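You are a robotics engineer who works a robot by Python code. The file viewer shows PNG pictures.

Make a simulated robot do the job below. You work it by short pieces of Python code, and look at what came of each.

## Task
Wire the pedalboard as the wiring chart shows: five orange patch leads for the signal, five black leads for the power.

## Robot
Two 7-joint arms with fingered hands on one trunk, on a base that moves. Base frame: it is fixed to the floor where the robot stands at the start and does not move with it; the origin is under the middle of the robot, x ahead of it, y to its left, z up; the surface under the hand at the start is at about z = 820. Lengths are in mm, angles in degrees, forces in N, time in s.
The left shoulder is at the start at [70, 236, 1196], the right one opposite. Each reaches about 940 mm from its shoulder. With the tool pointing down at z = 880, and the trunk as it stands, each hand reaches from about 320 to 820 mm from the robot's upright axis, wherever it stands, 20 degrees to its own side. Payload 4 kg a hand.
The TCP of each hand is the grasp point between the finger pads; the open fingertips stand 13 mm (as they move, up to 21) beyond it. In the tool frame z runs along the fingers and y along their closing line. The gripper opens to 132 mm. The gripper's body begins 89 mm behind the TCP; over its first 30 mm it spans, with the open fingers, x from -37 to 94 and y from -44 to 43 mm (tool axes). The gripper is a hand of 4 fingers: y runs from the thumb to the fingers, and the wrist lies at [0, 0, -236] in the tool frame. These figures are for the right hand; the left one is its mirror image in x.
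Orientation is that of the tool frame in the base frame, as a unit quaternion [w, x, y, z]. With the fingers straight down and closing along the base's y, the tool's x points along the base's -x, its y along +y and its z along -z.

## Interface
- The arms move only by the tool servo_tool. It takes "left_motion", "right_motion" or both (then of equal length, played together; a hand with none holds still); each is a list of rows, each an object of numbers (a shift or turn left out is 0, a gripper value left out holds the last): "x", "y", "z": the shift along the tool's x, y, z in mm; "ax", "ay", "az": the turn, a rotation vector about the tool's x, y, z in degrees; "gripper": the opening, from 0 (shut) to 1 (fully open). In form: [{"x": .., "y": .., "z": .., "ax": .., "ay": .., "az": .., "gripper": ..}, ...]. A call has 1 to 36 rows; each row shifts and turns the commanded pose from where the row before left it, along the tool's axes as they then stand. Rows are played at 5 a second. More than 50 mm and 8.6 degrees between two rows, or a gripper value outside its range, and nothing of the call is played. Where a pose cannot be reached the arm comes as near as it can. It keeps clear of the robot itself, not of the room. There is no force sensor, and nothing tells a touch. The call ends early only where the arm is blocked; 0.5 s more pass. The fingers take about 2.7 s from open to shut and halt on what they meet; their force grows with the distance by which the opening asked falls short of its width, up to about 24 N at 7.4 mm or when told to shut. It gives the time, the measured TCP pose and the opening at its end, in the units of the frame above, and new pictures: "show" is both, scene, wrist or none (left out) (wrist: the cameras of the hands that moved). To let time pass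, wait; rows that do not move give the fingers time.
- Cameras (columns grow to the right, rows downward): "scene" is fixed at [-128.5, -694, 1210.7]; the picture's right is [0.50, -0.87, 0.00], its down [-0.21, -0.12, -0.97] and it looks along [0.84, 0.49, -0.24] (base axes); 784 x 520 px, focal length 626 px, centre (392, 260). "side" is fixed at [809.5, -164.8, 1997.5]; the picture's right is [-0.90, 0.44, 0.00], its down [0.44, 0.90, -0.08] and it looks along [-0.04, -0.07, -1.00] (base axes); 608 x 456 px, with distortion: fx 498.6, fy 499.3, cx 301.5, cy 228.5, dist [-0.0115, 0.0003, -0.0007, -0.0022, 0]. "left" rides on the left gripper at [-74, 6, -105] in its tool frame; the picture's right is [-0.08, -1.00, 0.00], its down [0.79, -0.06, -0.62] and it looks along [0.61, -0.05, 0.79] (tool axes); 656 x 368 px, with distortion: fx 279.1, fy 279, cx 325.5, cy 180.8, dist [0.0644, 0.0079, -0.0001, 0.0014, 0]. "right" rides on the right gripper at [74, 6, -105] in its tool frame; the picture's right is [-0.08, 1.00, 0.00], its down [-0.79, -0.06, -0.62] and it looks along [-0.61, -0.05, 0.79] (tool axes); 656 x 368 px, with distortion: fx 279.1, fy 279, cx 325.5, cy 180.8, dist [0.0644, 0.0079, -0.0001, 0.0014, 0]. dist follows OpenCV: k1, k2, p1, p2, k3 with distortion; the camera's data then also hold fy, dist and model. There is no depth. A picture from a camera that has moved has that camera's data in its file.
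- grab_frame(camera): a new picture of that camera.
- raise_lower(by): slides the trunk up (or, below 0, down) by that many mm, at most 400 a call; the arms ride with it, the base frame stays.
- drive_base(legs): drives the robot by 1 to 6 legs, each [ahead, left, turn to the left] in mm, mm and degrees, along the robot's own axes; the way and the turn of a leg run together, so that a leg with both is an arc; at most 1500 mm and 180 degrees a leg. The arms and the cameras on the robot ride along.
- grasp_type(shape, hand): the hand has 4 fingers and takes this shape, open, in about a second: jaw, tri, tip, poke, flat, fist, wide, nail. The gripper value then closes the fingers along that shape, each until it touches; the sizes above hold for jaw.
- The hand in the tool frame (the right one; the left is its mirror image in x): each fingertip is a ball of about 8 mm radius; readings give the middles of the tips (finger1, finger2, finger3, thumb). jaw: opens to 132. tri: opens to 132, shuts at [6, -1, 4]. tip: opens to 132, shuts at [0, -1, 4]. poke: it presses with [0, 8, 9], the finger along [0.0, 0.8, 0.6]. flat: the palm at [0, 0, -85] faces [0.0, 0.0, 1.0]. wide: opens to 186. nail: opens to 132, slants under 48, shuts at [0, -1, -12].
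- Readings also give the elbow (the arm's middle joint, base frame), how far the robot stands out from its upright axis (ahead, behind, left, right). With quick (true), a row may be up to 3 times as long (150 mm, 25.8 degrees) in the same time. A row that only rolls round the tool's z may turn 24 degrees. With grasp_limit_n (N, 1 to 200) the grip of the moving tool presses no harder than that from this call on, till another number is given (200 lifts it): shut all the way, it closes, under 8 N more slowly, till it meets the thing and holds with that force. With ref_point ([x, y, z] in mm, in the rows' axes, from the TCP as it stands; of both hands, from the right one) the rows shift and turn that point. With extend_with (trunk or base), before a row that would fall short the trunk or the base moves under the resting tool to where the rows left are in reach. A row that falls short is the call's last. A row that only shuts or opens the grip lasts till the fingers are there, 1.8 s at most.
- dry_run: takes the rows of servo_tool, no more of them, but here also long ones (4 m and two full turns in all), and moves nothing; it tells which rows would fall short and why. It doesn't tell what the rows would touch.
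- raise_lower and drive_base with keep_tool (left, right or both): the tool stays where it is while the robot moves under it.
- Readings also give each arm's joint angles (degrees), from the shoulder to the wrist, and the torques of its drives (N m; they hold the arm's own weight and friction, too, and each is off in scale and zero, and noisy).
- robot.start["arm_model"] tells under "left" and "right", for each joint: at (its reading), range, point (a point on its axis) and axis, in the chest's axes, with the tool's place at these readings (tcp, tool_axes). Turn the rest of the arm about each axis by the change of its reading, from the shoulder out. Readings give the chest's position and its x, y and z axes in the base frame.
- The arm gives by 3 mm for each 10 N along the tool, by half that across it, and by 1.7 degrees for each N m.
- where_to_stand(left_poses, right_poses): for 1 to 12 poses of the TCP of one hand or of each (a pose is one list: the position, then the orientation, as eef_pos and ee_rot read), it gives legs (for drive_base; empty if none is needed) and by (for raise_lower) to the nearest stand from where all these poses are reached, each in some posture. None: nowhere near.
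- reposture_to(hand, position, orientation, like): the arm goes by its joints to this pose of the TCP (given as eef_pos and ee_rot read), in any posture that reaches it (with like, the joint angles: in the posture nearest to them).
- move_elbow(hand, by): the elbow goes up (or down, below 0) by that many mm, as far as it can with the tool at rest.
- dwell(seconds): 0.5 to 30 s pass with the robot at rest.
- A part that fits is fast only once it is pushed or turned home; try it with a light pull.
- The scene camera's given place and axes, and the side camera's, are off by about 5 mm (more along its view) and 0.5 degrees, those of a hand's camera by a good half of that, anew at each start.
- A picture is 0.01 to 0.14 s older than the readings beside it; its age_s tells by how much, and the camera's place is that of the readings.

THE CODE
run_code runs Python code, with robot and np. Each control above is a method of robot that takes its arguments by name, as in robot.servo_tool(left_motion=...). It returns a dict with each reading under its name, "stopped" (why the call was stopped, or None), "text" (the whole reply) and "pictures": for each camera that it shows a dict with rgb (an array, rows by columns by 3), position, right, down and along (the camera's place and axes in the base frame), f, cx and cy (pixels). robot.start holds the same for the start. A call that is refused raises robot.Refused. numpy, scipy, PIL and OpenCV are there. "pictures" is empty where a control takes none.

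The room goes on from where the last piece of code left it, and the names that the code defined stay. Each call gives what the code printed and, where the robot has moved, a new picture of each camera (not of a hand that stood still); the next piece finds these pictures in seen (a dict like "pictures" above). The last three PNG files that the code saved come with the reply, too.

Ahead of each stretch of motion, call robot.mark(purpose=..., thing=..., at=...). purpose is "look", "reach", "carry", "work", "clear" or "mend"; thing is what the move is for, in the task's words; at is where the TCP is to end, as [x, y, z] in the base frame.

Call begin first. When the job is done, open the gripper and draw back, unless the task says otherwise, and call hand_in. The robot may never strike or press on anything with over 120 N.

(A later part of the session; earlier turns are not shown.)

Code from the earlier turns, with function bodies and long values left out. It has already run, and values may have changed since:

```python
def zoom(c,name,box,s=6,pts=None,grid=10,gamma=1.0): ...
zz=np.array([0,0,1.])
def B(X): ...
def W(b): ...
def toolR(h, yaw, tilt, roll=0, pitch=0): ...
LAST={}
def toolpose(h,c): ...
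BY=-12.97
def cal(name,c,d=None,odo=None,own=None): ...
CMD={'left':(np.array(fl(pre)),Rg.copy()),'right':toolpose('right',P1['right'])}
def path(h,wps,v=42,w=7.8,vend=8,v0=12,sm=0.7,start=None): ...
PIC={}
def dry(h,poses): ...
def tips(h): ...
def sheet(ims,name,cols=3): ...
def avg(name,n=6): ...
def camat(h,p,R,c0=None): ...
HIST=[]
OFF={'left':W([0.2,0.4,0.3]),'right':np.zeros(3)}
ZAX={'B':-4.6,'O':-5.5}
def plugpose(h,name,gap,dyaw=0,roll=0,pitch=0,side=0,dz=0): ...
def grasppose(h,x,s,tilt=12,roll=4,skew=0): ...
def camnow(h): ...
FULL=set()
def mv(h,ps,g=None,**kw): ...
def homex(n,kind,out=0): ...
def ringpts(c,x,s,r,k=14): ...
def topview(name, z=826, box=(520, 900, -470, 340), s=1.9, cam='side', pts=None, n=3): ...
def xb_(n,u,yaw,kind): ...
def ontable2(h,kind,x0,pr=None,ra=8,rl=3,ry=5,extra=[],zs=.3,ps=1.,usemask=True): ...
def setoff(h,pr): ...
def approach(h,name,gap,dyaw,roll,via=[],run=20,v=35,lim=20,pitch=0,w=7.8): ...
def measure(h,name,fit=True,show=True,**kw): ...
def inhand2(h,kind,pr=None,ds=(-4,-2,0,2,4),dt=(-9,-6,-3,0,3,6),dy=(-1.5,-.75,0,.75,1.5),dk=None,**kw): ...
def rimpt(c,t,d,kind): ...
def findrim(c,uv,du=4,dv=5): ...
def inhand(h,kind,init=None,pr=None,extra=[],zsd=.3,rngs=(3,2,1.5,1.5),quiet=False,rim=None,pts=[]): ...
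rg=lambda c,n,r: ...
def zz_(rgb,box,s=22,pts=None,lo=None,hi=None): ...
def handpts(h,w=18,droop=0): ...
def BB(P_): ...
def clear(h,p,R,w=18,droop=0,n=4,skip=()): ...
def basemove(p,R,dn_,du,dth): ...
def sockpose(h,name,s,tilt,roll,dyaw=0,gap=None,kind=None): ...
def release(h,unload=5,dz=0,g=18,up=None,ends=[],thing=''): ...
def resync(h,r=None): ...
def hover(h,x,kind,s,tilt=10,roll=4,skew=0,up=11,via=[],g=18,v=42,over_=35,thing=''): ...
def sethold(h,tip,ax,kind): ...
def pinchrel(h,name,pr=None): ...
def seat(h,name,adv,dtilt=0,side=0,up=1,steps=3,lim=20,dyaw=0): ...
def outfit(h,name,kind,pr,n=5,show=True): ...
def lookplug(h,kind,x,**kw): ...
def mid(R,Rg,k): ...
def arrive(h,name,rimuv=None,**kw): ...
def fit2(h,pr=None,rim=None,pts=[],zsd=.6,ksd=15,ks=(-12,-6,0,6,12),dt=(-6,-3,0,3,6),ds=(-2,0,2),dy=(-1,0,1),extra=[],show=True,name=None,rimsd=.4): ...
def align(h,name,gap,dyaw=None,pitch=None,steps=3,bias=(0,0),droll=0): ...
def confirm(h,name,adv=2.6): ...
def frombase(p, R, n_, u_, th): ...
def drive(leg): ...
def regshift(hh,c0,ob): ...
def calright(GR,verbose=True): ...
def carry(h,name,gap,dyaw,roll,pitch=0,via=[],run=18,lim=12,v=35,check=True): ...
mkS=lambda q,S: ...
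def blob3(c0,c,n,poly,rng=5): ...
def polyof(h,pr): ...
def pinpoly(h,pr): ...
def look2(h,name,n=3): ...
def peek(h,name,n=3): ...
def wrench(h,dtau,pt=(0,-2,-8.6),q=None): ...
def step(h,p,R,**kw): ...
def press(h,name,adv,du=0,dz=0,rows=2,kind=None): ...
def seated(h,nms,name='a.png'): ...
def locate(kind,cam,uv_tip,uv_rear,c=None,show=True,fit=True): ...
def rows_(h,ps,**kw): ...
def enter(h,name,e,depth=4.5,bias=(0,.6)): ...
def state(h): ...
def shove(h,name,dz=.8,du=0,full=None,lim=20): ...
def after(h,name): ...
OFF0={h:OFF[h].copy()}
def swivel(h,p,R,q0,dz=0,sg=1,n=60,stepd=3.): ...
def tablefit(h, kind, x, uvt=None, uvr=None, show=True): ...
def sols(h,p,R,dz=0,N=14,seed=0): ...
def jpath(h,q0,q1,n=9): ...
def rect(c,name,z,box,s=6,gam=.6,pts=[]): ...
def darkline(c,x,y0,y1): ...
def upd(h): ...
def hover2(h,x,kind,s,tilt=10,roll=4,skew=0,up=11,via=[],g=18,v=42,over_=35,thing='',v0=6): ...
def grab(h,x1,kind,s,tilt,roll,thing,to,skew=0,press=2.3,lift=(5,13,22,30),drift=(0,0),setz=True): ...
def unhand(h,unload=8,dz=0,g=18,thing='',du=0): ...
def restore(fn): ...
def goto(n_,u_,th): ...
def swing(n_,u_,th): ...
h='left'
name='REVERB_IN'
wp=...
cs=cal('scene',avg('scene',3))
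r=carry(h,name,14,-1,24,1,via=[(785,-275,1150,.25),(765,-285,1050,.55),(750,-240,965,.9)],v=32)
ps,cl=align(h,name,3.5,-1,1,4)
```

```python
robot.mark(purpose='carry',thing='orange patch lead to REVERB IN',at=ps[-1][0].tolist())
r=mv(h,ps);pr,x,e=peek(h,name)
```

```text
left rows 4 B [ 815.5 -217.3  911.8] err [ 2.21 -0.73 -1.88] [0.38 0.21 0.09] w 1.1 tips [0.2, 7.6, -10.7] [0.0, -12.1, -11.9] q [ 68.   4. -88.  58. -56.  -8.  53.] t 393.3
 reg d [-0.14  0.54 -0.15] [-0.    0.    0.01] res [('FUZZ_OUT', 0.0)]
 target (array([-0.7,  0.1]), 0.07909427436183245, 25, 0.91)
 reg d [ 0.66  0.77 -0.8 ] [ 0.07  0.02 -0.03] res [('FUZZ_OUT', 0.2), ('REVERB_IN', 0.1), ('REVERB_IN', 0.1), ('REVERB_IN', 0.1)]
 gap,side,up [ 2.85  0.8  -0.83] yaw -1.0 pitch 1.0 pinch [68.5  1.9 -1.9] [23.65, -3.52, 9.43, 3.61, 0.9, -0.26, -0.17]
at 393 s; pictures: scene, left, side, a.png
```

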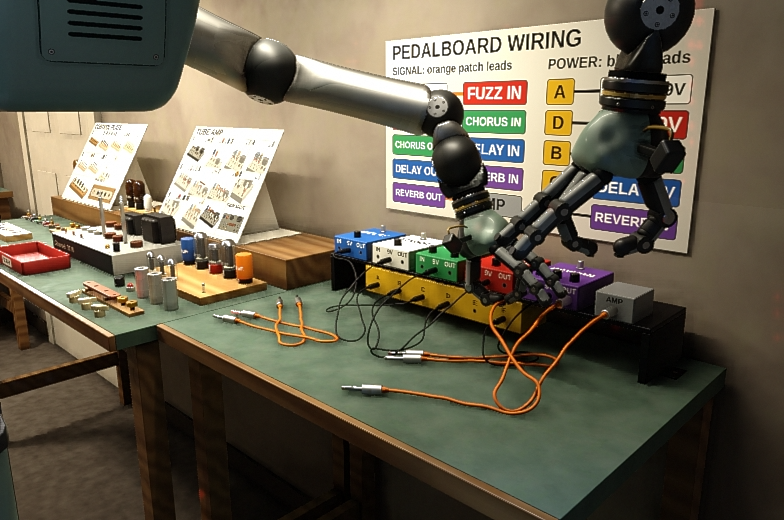

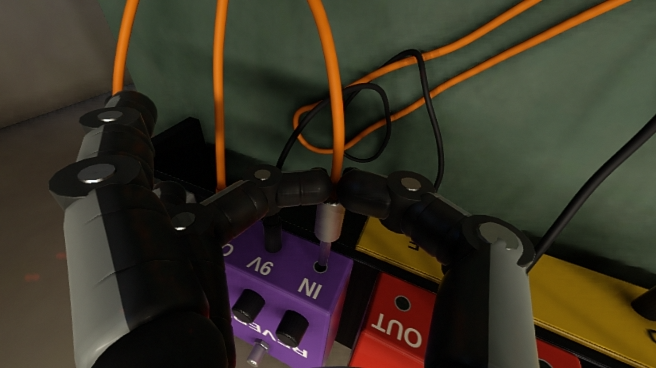

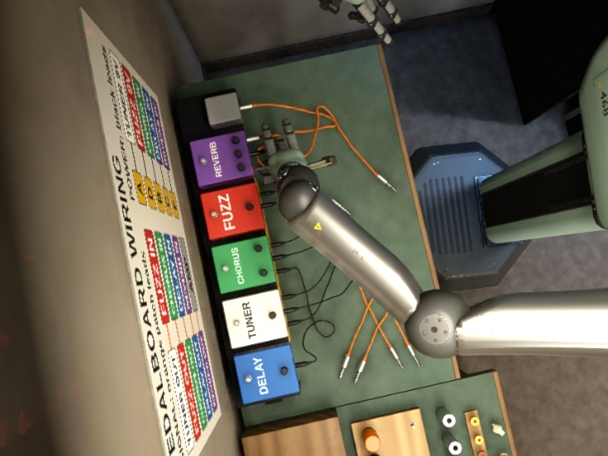

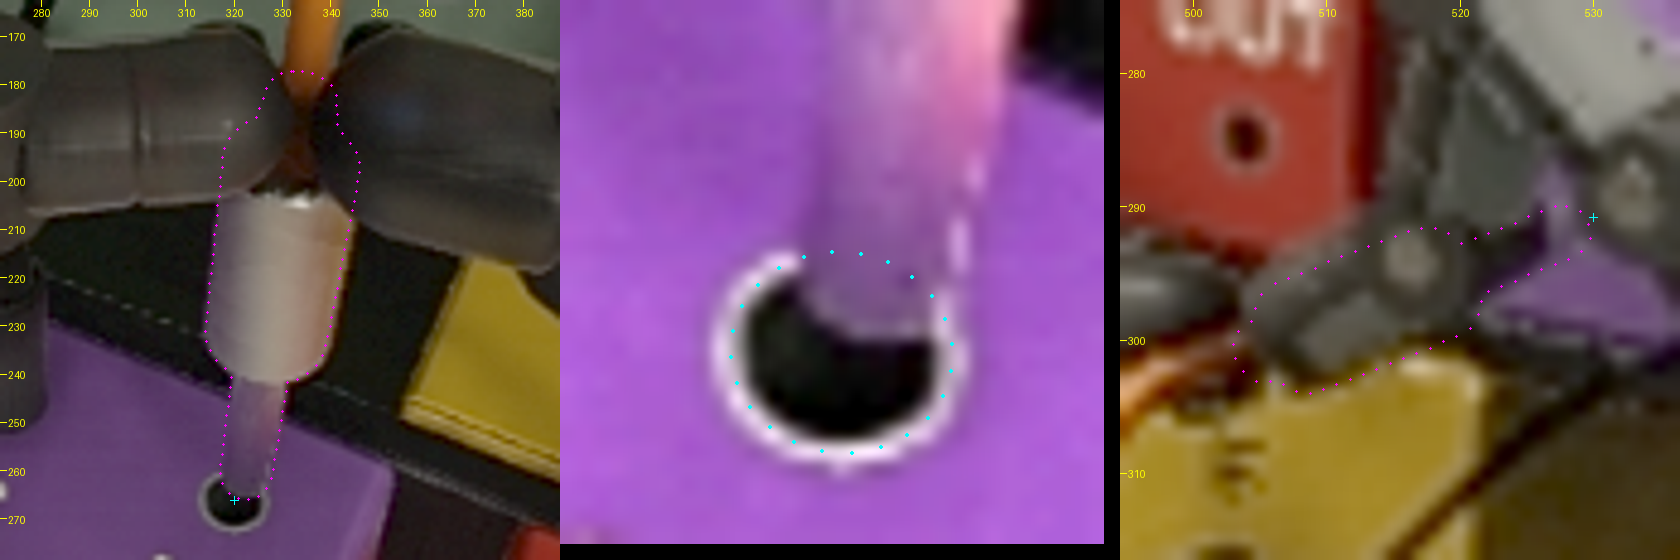

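```python
OFF0[h]=OFF[h].copy();d=enter(h,name,e,depth=5,bias=(-.3,.4))
PIC[h]=avg(h,3);c=camnow(h);zoom(c,None,[285,200,365,290],7,gamma=.5).save('b.png');upd(h);e2=pinchrel(h,name);print(e2)
```

```text
depth 5.1 lag -0.1 lat [-0.7  2.9] F [-0.5  1.1  1.1] 394.2
[60.48261941  1.3112693   0.94968342]
at 394 s; pictures: scene, left, side, b.png
```

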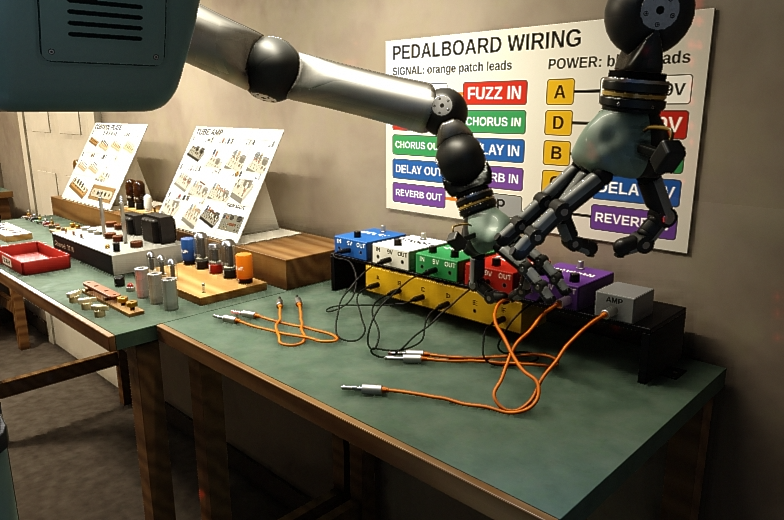

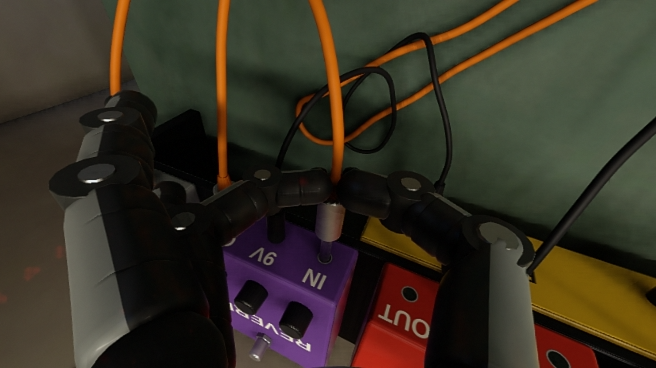

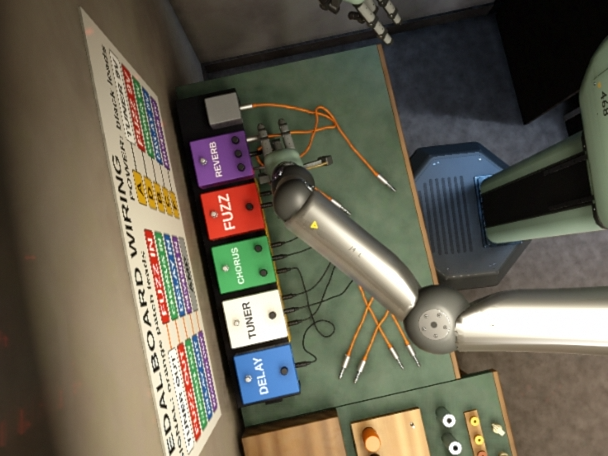

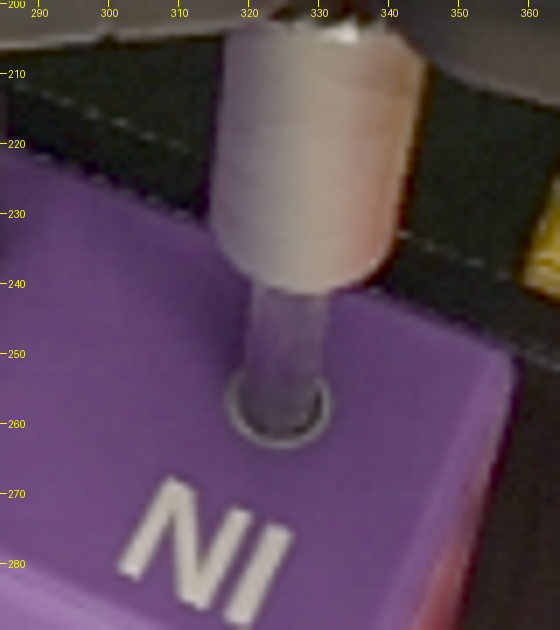

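```python
ok=shove(h,name,dz=0,du=-.8);print(ok);pr=after(h,name)
```

```text
depth 5.1 lag -0.1 lat [-0.7  2.9] F [-0.5  1.1  1.1] 394.2
  depth 11.3 lag 2.7 lat [-1.5  2.9] F [2.3 0.5 1.1] 395.1
  depth 18.3 lag 4.7 lat [-1.3  2.1] F [5.8 0.5 0.8] 396.0
  depth 25.8 lag 6.2 lat [-2.7  1.7] F [13.5 -1.9 -3.6] 396.9
  depth 27.6 lag 8.9 lat [-1.8  1.3] F [15.6 -2.5 -4.6] 398.0
  depth 30.4 lag 8.6 lat [-1.4  2.4] F [14.9 -2.6 -3.7] 398.7
  depth 30.4 lag 11.1 lat [-1.5  2.2] F [19.2 -4.  -4.8] 399.3
  at the stop
True
 reg d [ 0.83 -1.39 -1.37] [ 0.1   0.01 -0.14] res [('FUZZ_IN', 0.2), ('FUZZ_OUT', 0.2)]
 pinch [34.3 -0.5 -1.1]
at 399 s; pictures: scene, left, side, a.png
```

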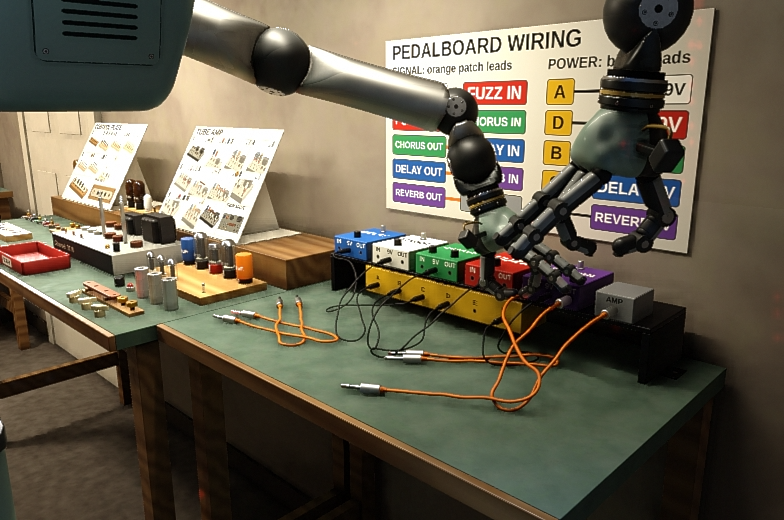

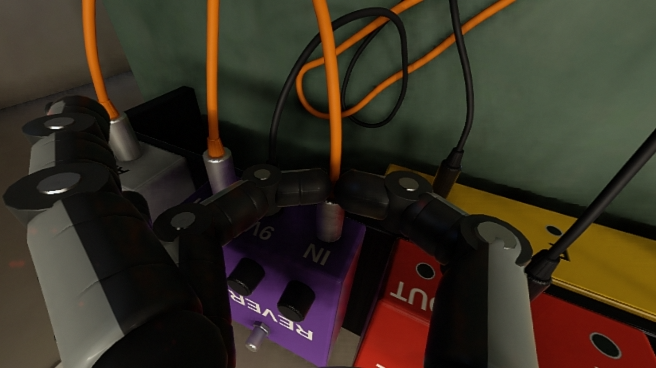

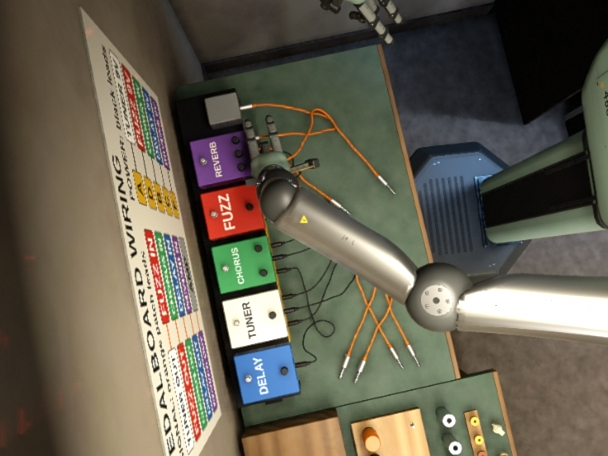

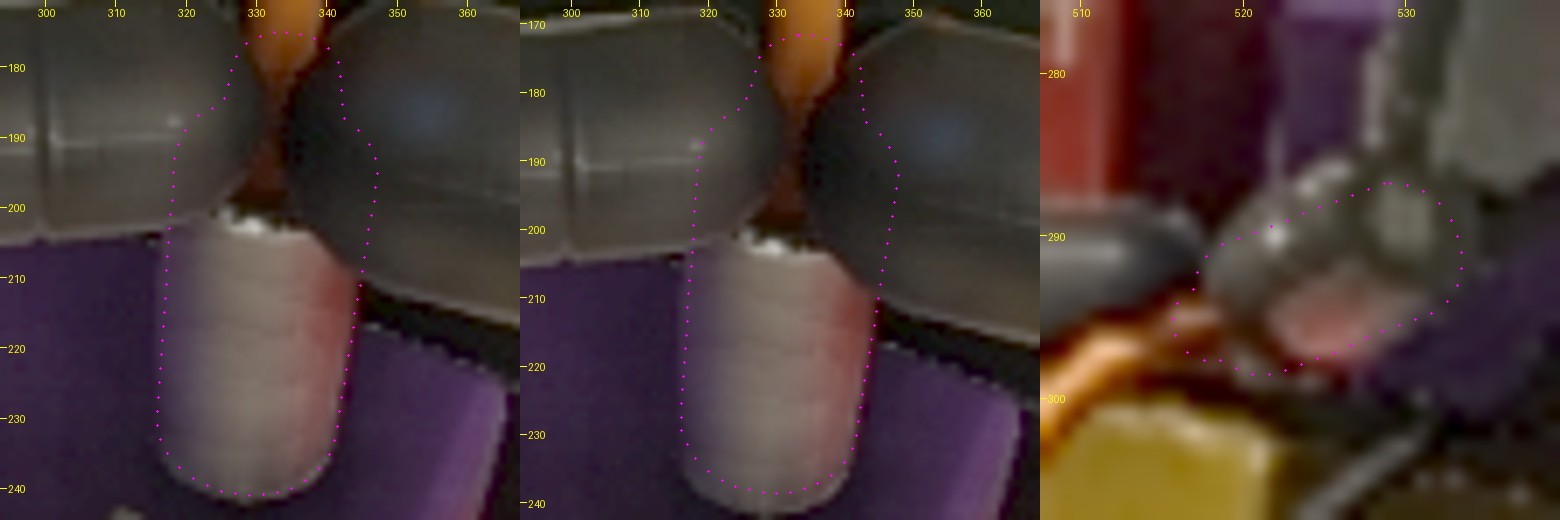

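```python
FULL.add(name);print(tips(h))
via=unhand(h,9.5,0,20,'orange patch lead in REVERB IN')
pt,Rt=W([700,265,1020]),toolR(h,BY+45,4,4)
ps=path(h,via+[(W([760,-100,1010]),mid(CMD[h][1],Rt,.25)),(pt,Rt)],v0=6,vend=12);r=dry(h,ps)
if 'every row' in r['text']:
    robot.mark(purpose='clear',thing='orange patch lead in REVERB IN',at=pt.tolist());r=mv(h,ps)
    cd=cal('side',avg('side',5));cs=cal('scene',avg('scene',5))
    rect(cd,'a.png',828,(540,900,-380,40),3.4,gam=.8);zoom(cs,None,[335,280,585,420],7,gamma=.8).save('b.png')
```

```text
[[-23.   94.6  -5.9]
 [ -0.3   6.6 -11. ]
 [ 23.2  95.4  -5.4]
 [  0.1 -11.1 -12.8]]
dry 16 every row is in reach
left fingertips at the last pose, as now bent (base frame): [[772.0, 4.0, 1033.0], [749.0, 84.0, 1032.0], [813.0, 25.0, 1041.0], [729.0, 116.0, 1032.0]]
left rows 16 B [ 699.2  263.5 1019.1] err [-0.78 -1.55 -0.94] [ 0.18 -0.11  0.24] w 20.5 tips [0.4, 18.0, -11.5] [0.5, -20.1, -12.2] q [  91.   71. -103.  122.  -77.  -11.  102.] t 404.9
at 405 s; pictures: scene, left, side, a.png, b.png
```

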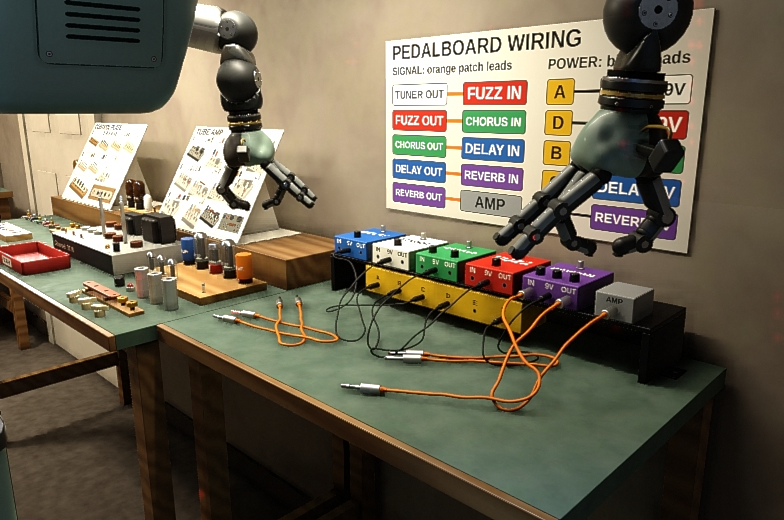

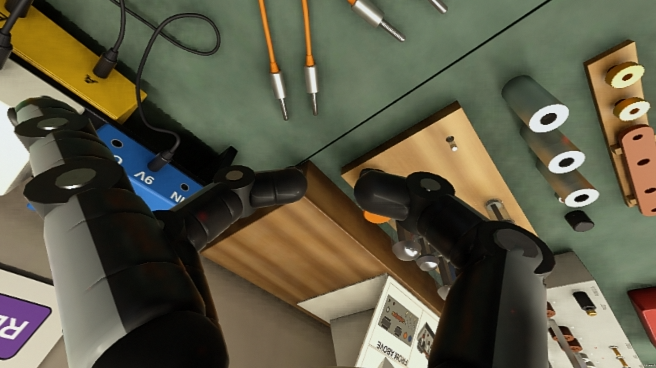

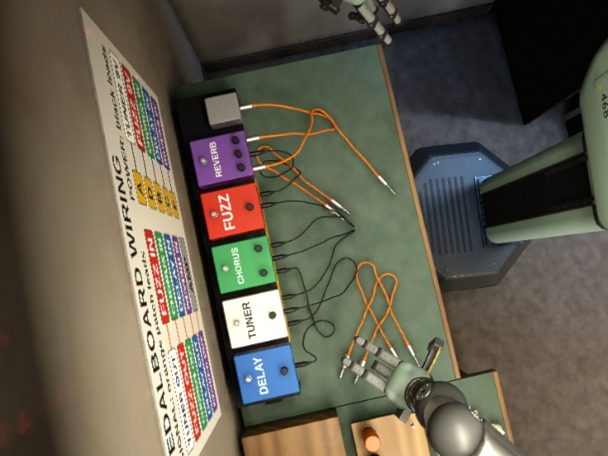

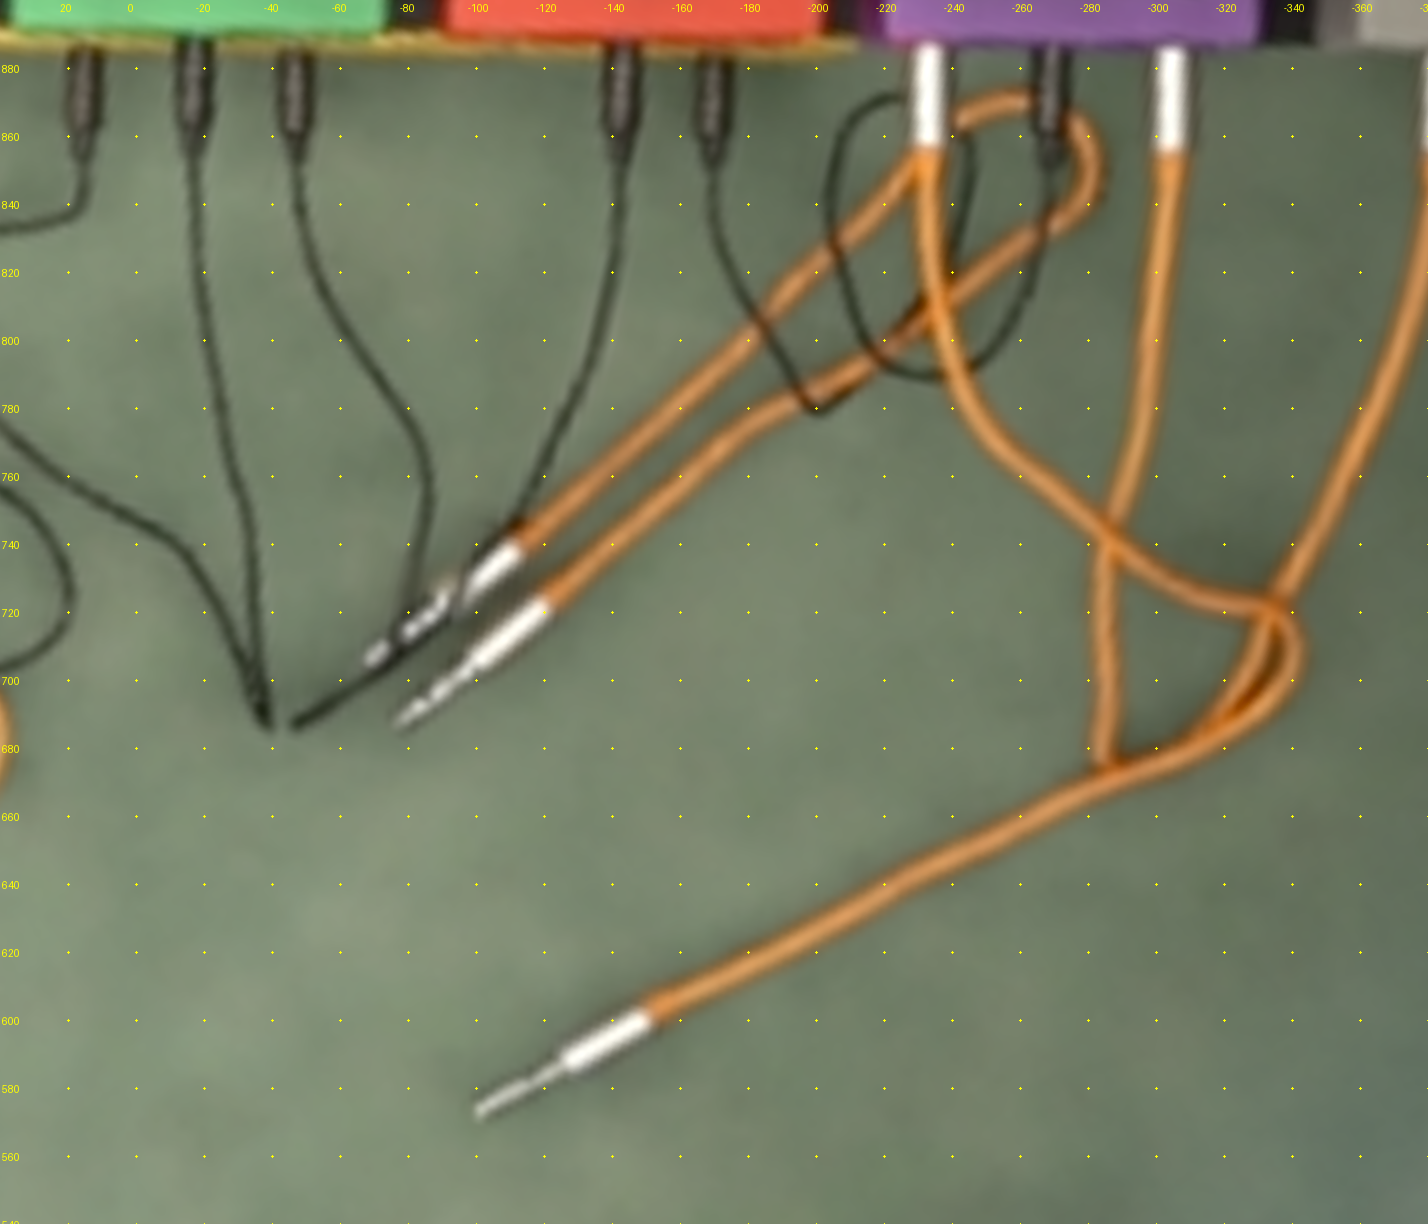

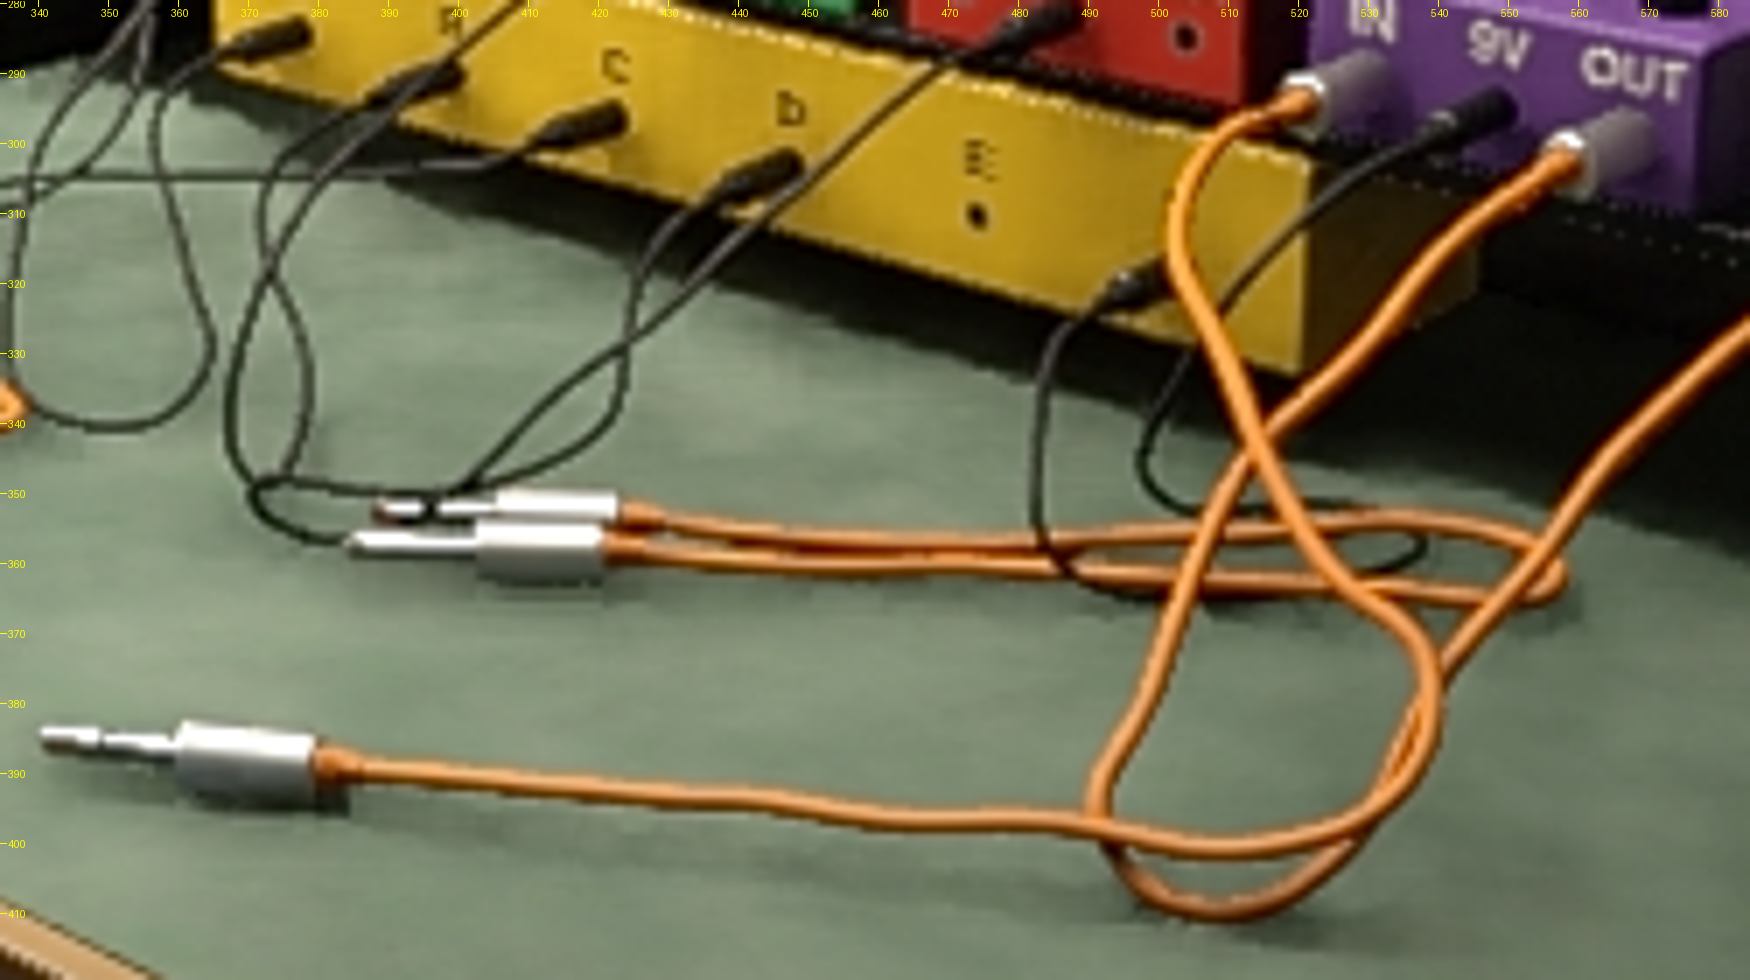

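```python
h='right';OFF[h]=W([0,0,1.5]);Rs=toolR(h,BY+130,2,13);TH=np.array([0,-55,0.])
land=W([742,-129.5,821.3+8.5]);p1=land-Rs@TH+30*zz-OFF[h]
ps=path(h,[(W([660,-230,965]),mid(CMD[h][1],Rs,.85)),(p1+35*zz,Rs),(p1,Rs)],vend=6)
r=dry(h,ps)
if 'every row' in r['text']:
    robot.mark(purpose='reach',thing='orange patch lead for FUZZ OUT',at=p1.tolist())
    r=mv(h,ps,90);print(tips(h))
```

```text
dry 14 every row is in reach
right fingertips at the last pose, as now bent (base frame): [[571.0, -384.0, 904.0], [634.0, -326.0, 885.0], [550.0, -343.0, 905.0], [666.0, -310.0, 878.0]]
right rows 14 B [ 699.1 -164.1  870.7] err [-1.89 -0.11  0.05] [ 0.12 -0.12  0.01] w 89.1 tips [0.3, 52.8, 4.8] [-0.2, -53.7, 4.7] q [  84.    3. -125.   73.  -66.   11.  -66.] t 408.5
[[ 22.7 101.6 -12.6]
 [  0.3  52.8   4.8]
 [-22.8 102.1 -12.2]
 [ -0.2 -53.7   4.7]]
at 408 s; pictures: scene, right, side
```

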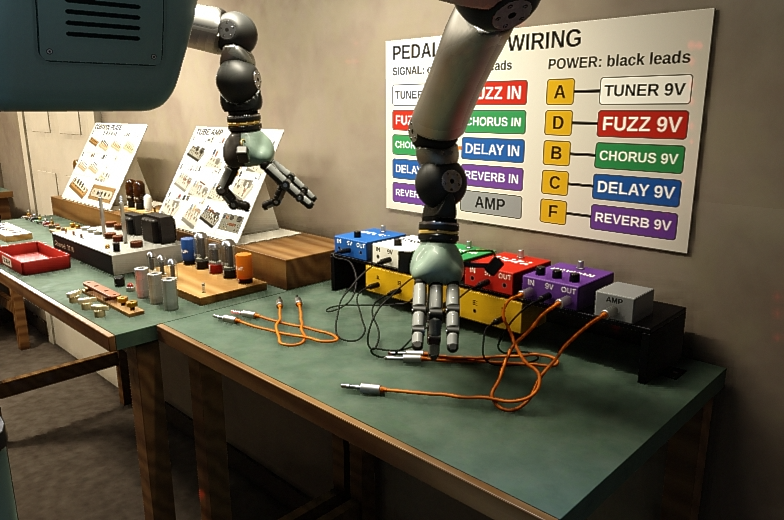

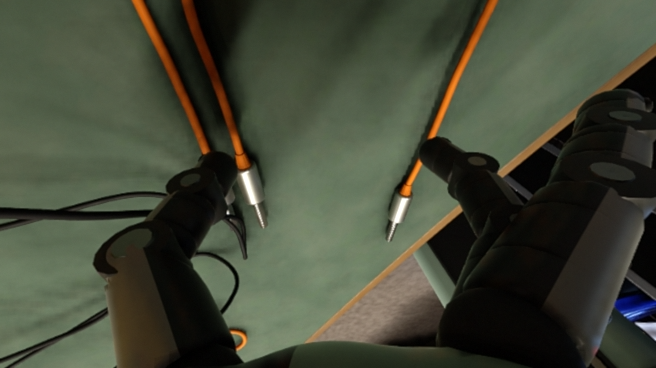

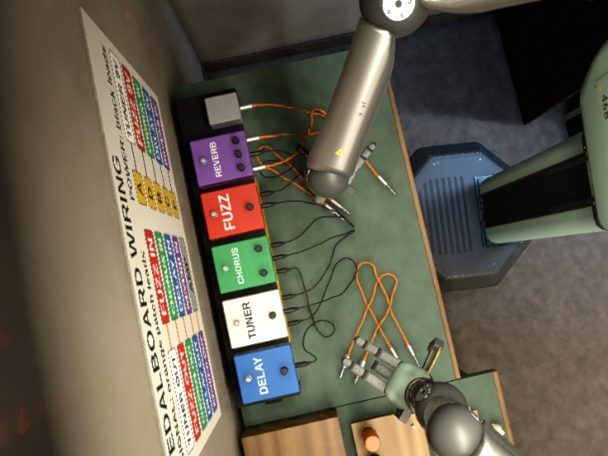

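```python
OFF[h]=np.array([0,0,(LAST[h+'_eef_pos'][2]+toolpose(h,HIST[-1][1])[0][2])/2-CMD[h][0][2]]);print(OFF[h])
pr=(CMD[h][0]+OFF[h],CMD[h][1]);PIC[h]=avg(h,3);c=camat(h,*pr);TH=tips(h)[3]
th=B(pr[0]+pr[1]@TH);print(th)
sheet([rect(c,None,825,(660,800,-200,-60),6,pts=[th]),zoom(c,None,[140,100,290,260],5,gamma=.45)],'a.png')
```

```text
[ 0.          0.         -0.46122847]
[ 739.98753225 -130.71361566  853.56125934]
at 408 s; pictures: a.png
```

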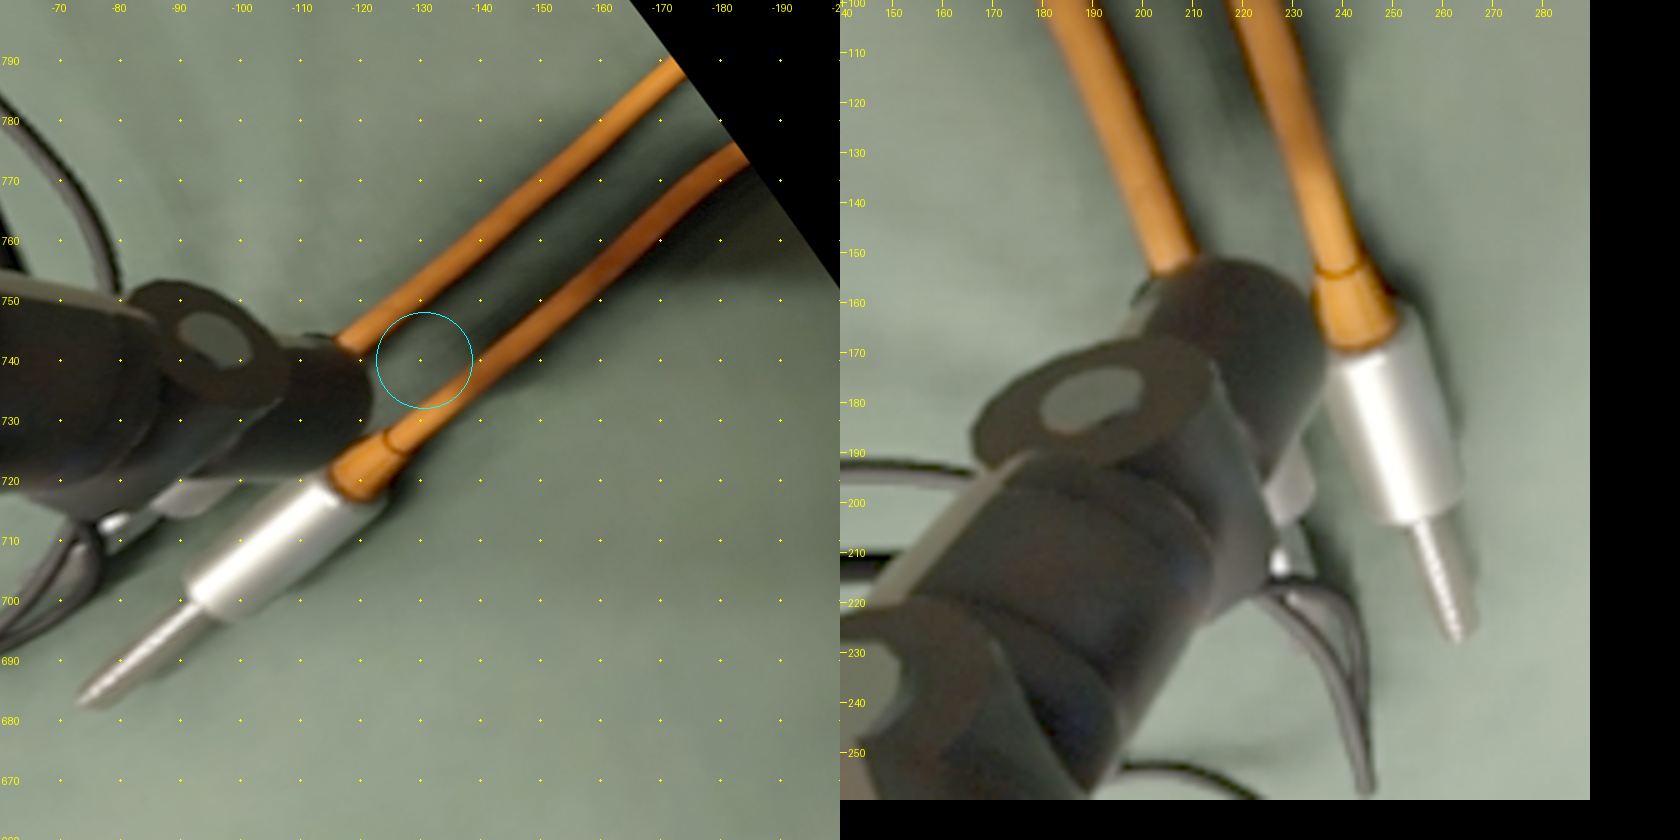

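```python
R1=toolR(h,BY+130,2,9.5);tpz=lambda n_,u_,z,R:(W([n_,u_,z])-R@TH-OFF[h],R)
R2=toolR(h,BY+122,2,10)
wp=[tpz(742,-131,838,R1),tpz(742,-131,830.6,R1)]
ps=[tpz(741.5,-131,846,mid(CMD[h][1],R1,.6)),tpz(742,-131,838,R1),tpz(742,-131,832.5,R1),tpz(741.5,-131.5,830.5,R1),tpz(738,-135,830.5,R1),tpz(731,-141,830.5,R1),tpz(722,-149,830.5,mid(R1,R2,.4)),tpz(712,-157,830.5,mid(R1,R2,.7)),tpz(704,-163,830.5,R2),tpz(702,-164,834,R2),tpz(705,-162,846,R2),tpz(706,-161,856,R2)]
robot.mark(purpose='work',thing='orange patch lead for FUZZ OUT',at=ps[-1][0].tolist())
r=mv(h,ps)
cs=cal('scene',avg('scene',3));zoom(cs,None,[335,300,535,410],7,gamma=.8).save('b.png')
pr=(CMD[h][0]+OFF[h],CMD[h][1]);PIC[h]=avg(h,3);c=camat(h,*pr);rect(c,'a.png',827.9,(640,780,-200,-50),6)
```

```text
right rows 12 B [ 661.  -190.1  869.6] err [-1.   -1.21 -0.85] [ 0.39 -0.15 -0.14] w 89.0 tips [0.3, 52.8, 4.8] [-0.2, -54.4, 4.2] q [  84.   14. -122.   88.  -63.    2.  -55.] t 411.4
at 411 s; pictures: scene, right, side, b.png, a.png
```

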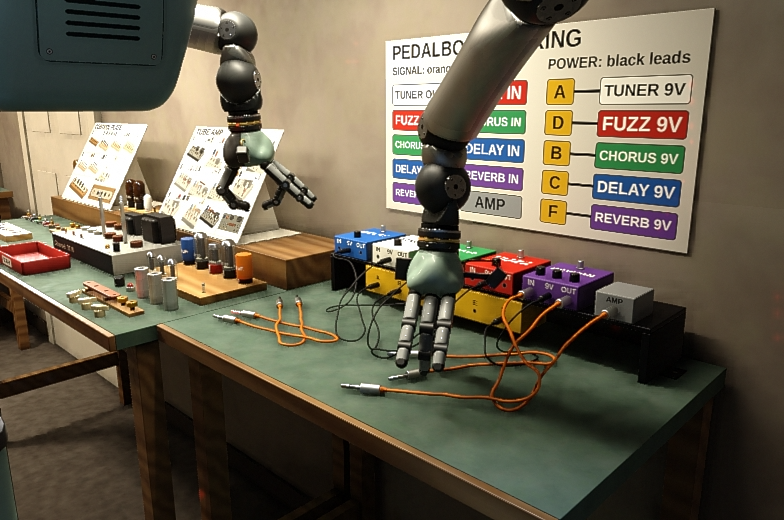

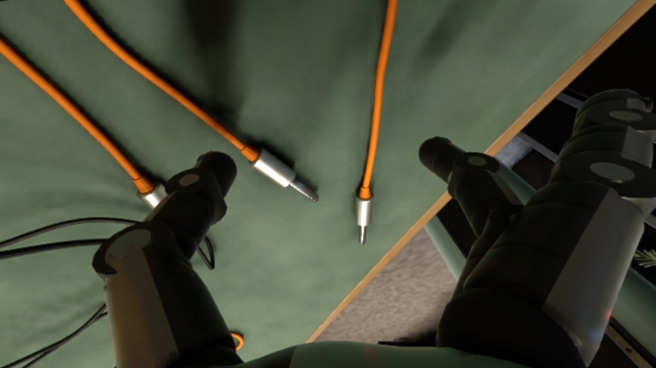

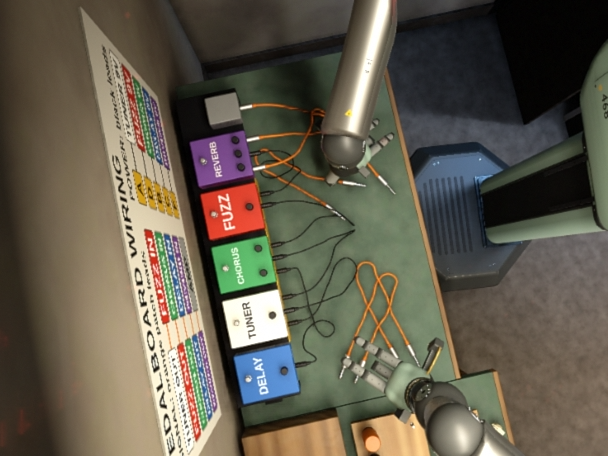

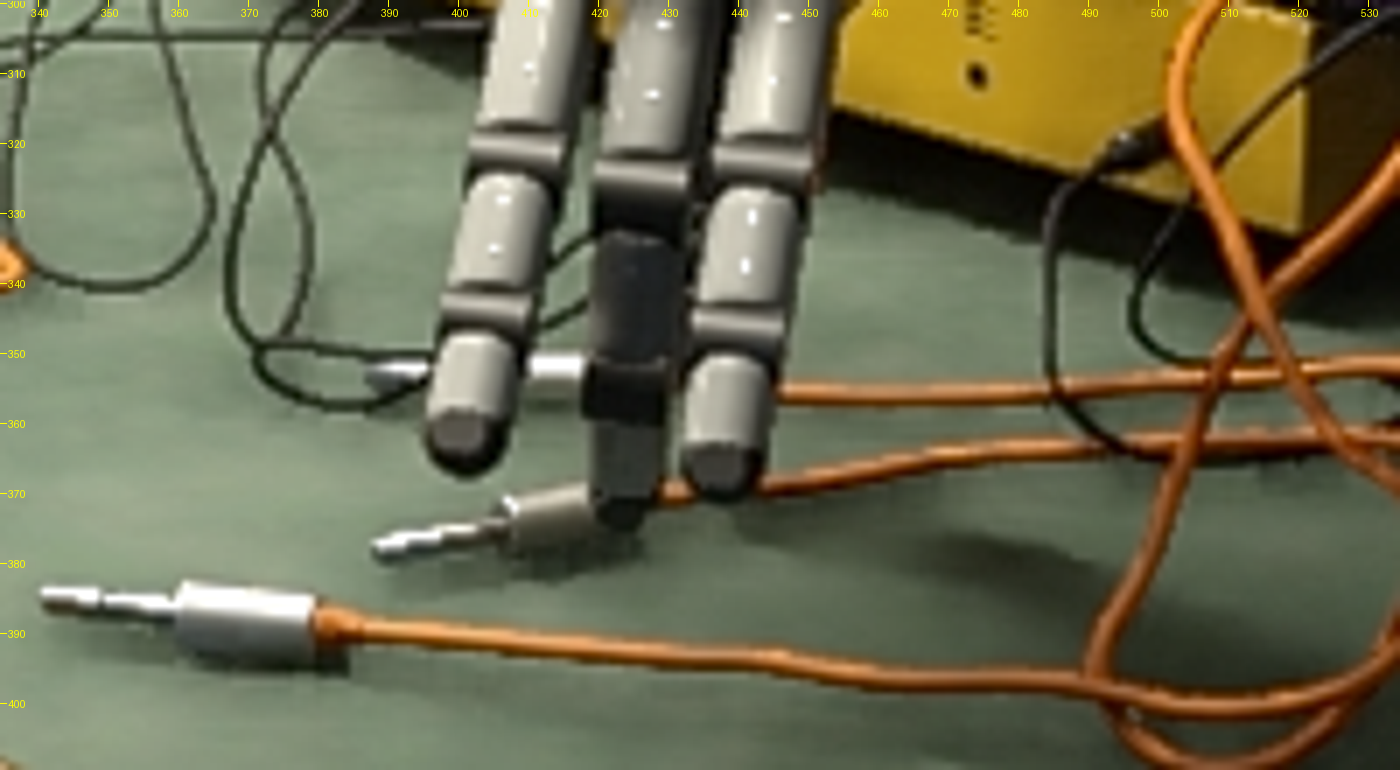

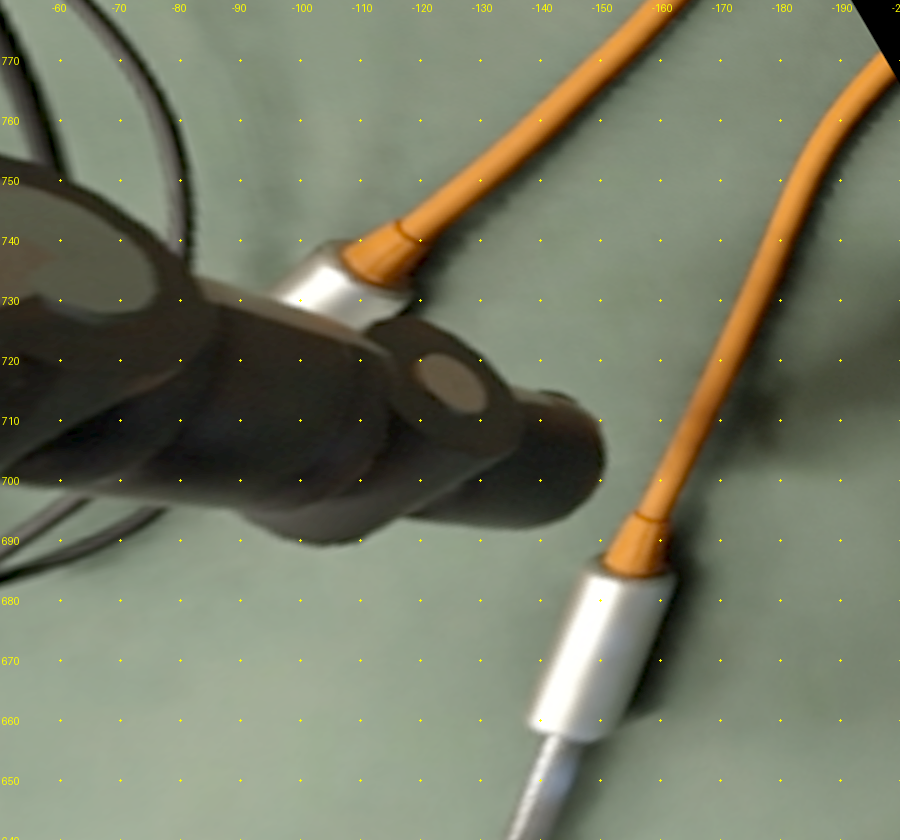

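```python
x=xb_(634.5,-133.5,157,'O');tp,Rg=grasppose(h,x,61,4,6);tp=tp-[0,0,1.5]
robot.mark(purpose='reach',thing='orange patch lead for FUZZ OUT',at=tp.tolist())
p,R=CMD[h];ps=path(h,[(tp+42*zz,Rg)],v=12,w=5,v0=6,vend=6);ps+=[(tp+k*zz,Rg) for k in(33,23,16,14)]
r=mv(h,ps,21);x1=tablefit(h,'O',x)
```

```text
right rows 12 B [ 688.8 -159.8  834.2] err [-0.58 -0.93  0.74] [ 0.02  0.08 -0.17] w 21.1 tips [0.2, 18.3, -11.5] [-0.1, -20.2, -11.6] q [  82.    5. -129.   78.  -56.    4.  -88.] t 414.3
fit tip [ 632.2 -134.7  827.2] yaw 158.7 pitch -1.0 [] sd [0.3 0.2 0.3 0.2 0.5] [(141, 0.26)]
[ 632.2 -134.7  827.2] 158.7 shift [-2.3 -1.2 -0.7]
at 414 s; pictures: scene, right, side, b.png
```

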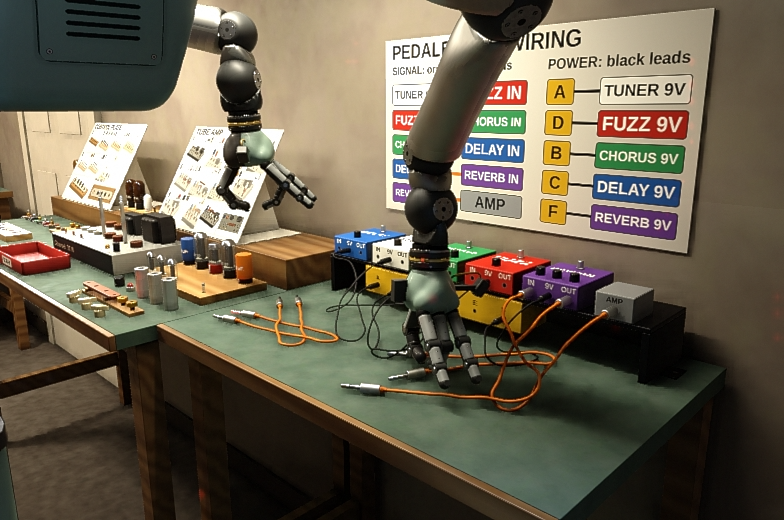

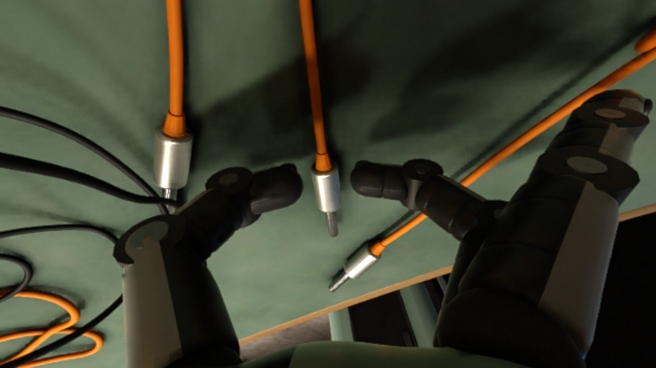

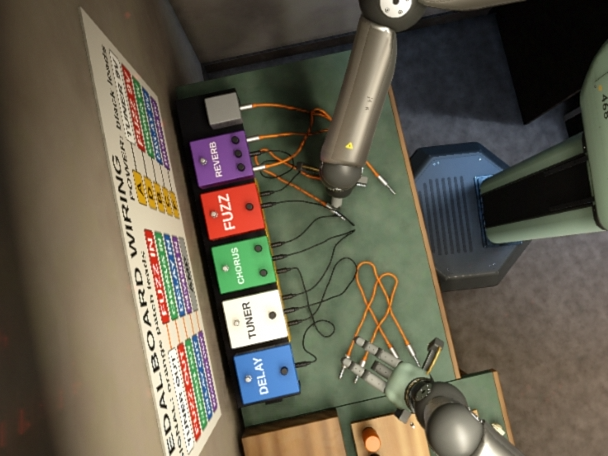

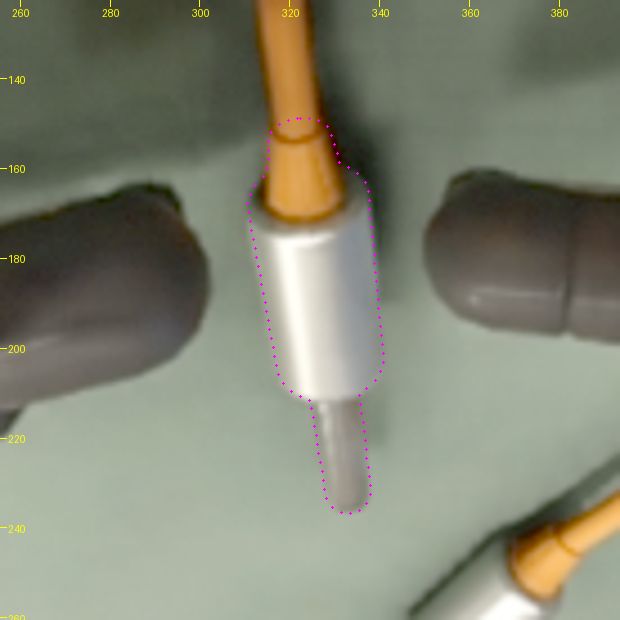

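```python
r=grab(h,x1,'O',61,4,5.5,'orange patch lead for FUZZ OUT','orange patch lead to FUZZ OUT',press=2.0,drift=(-.3,.3))
```

```text
OFF [0.  0.  0.1]
right rows 4 B [ 687.9 -158.7  818.8] err [ 0.11 -0.29  1.51] [ 0.17 -0.07 -0.06] w 21.9 tips [0.2, 18.3, -11.5] [0.1, -20.1, -13.0] q [  80.    6. -127.   77.  -56.    2.  -92.] t 415.4
[28.34, 0.27, 5.04, 0.42, -0.46, -0.11, 0.02]
right rows 1 B [ 688.6 -158.7  818.5] err [ 0.74 -0.24  1.15] [ 0.04 -0.07 -0.16] w 3.1 tips [-0.4, 7.1, -11.7] [0.3, -12.2, -12.7] q [  80.    6. -127.   76.  -56.    2.  -92.] t 416.9
right rows 4 B [ 679.5 -153.5  848.1] err [ 0.7  -4.03  0.83] [ 0.03 -0.08 -0.1 ] w 0.7 tips [-0.4, 7.1, -10.8] [0.3, -12.2, -12.7] q [  83.    7. -125.   83.  -59.    1.  -89.] t 418.2
at 418 s; pictures: scene, right, side, a.png
```

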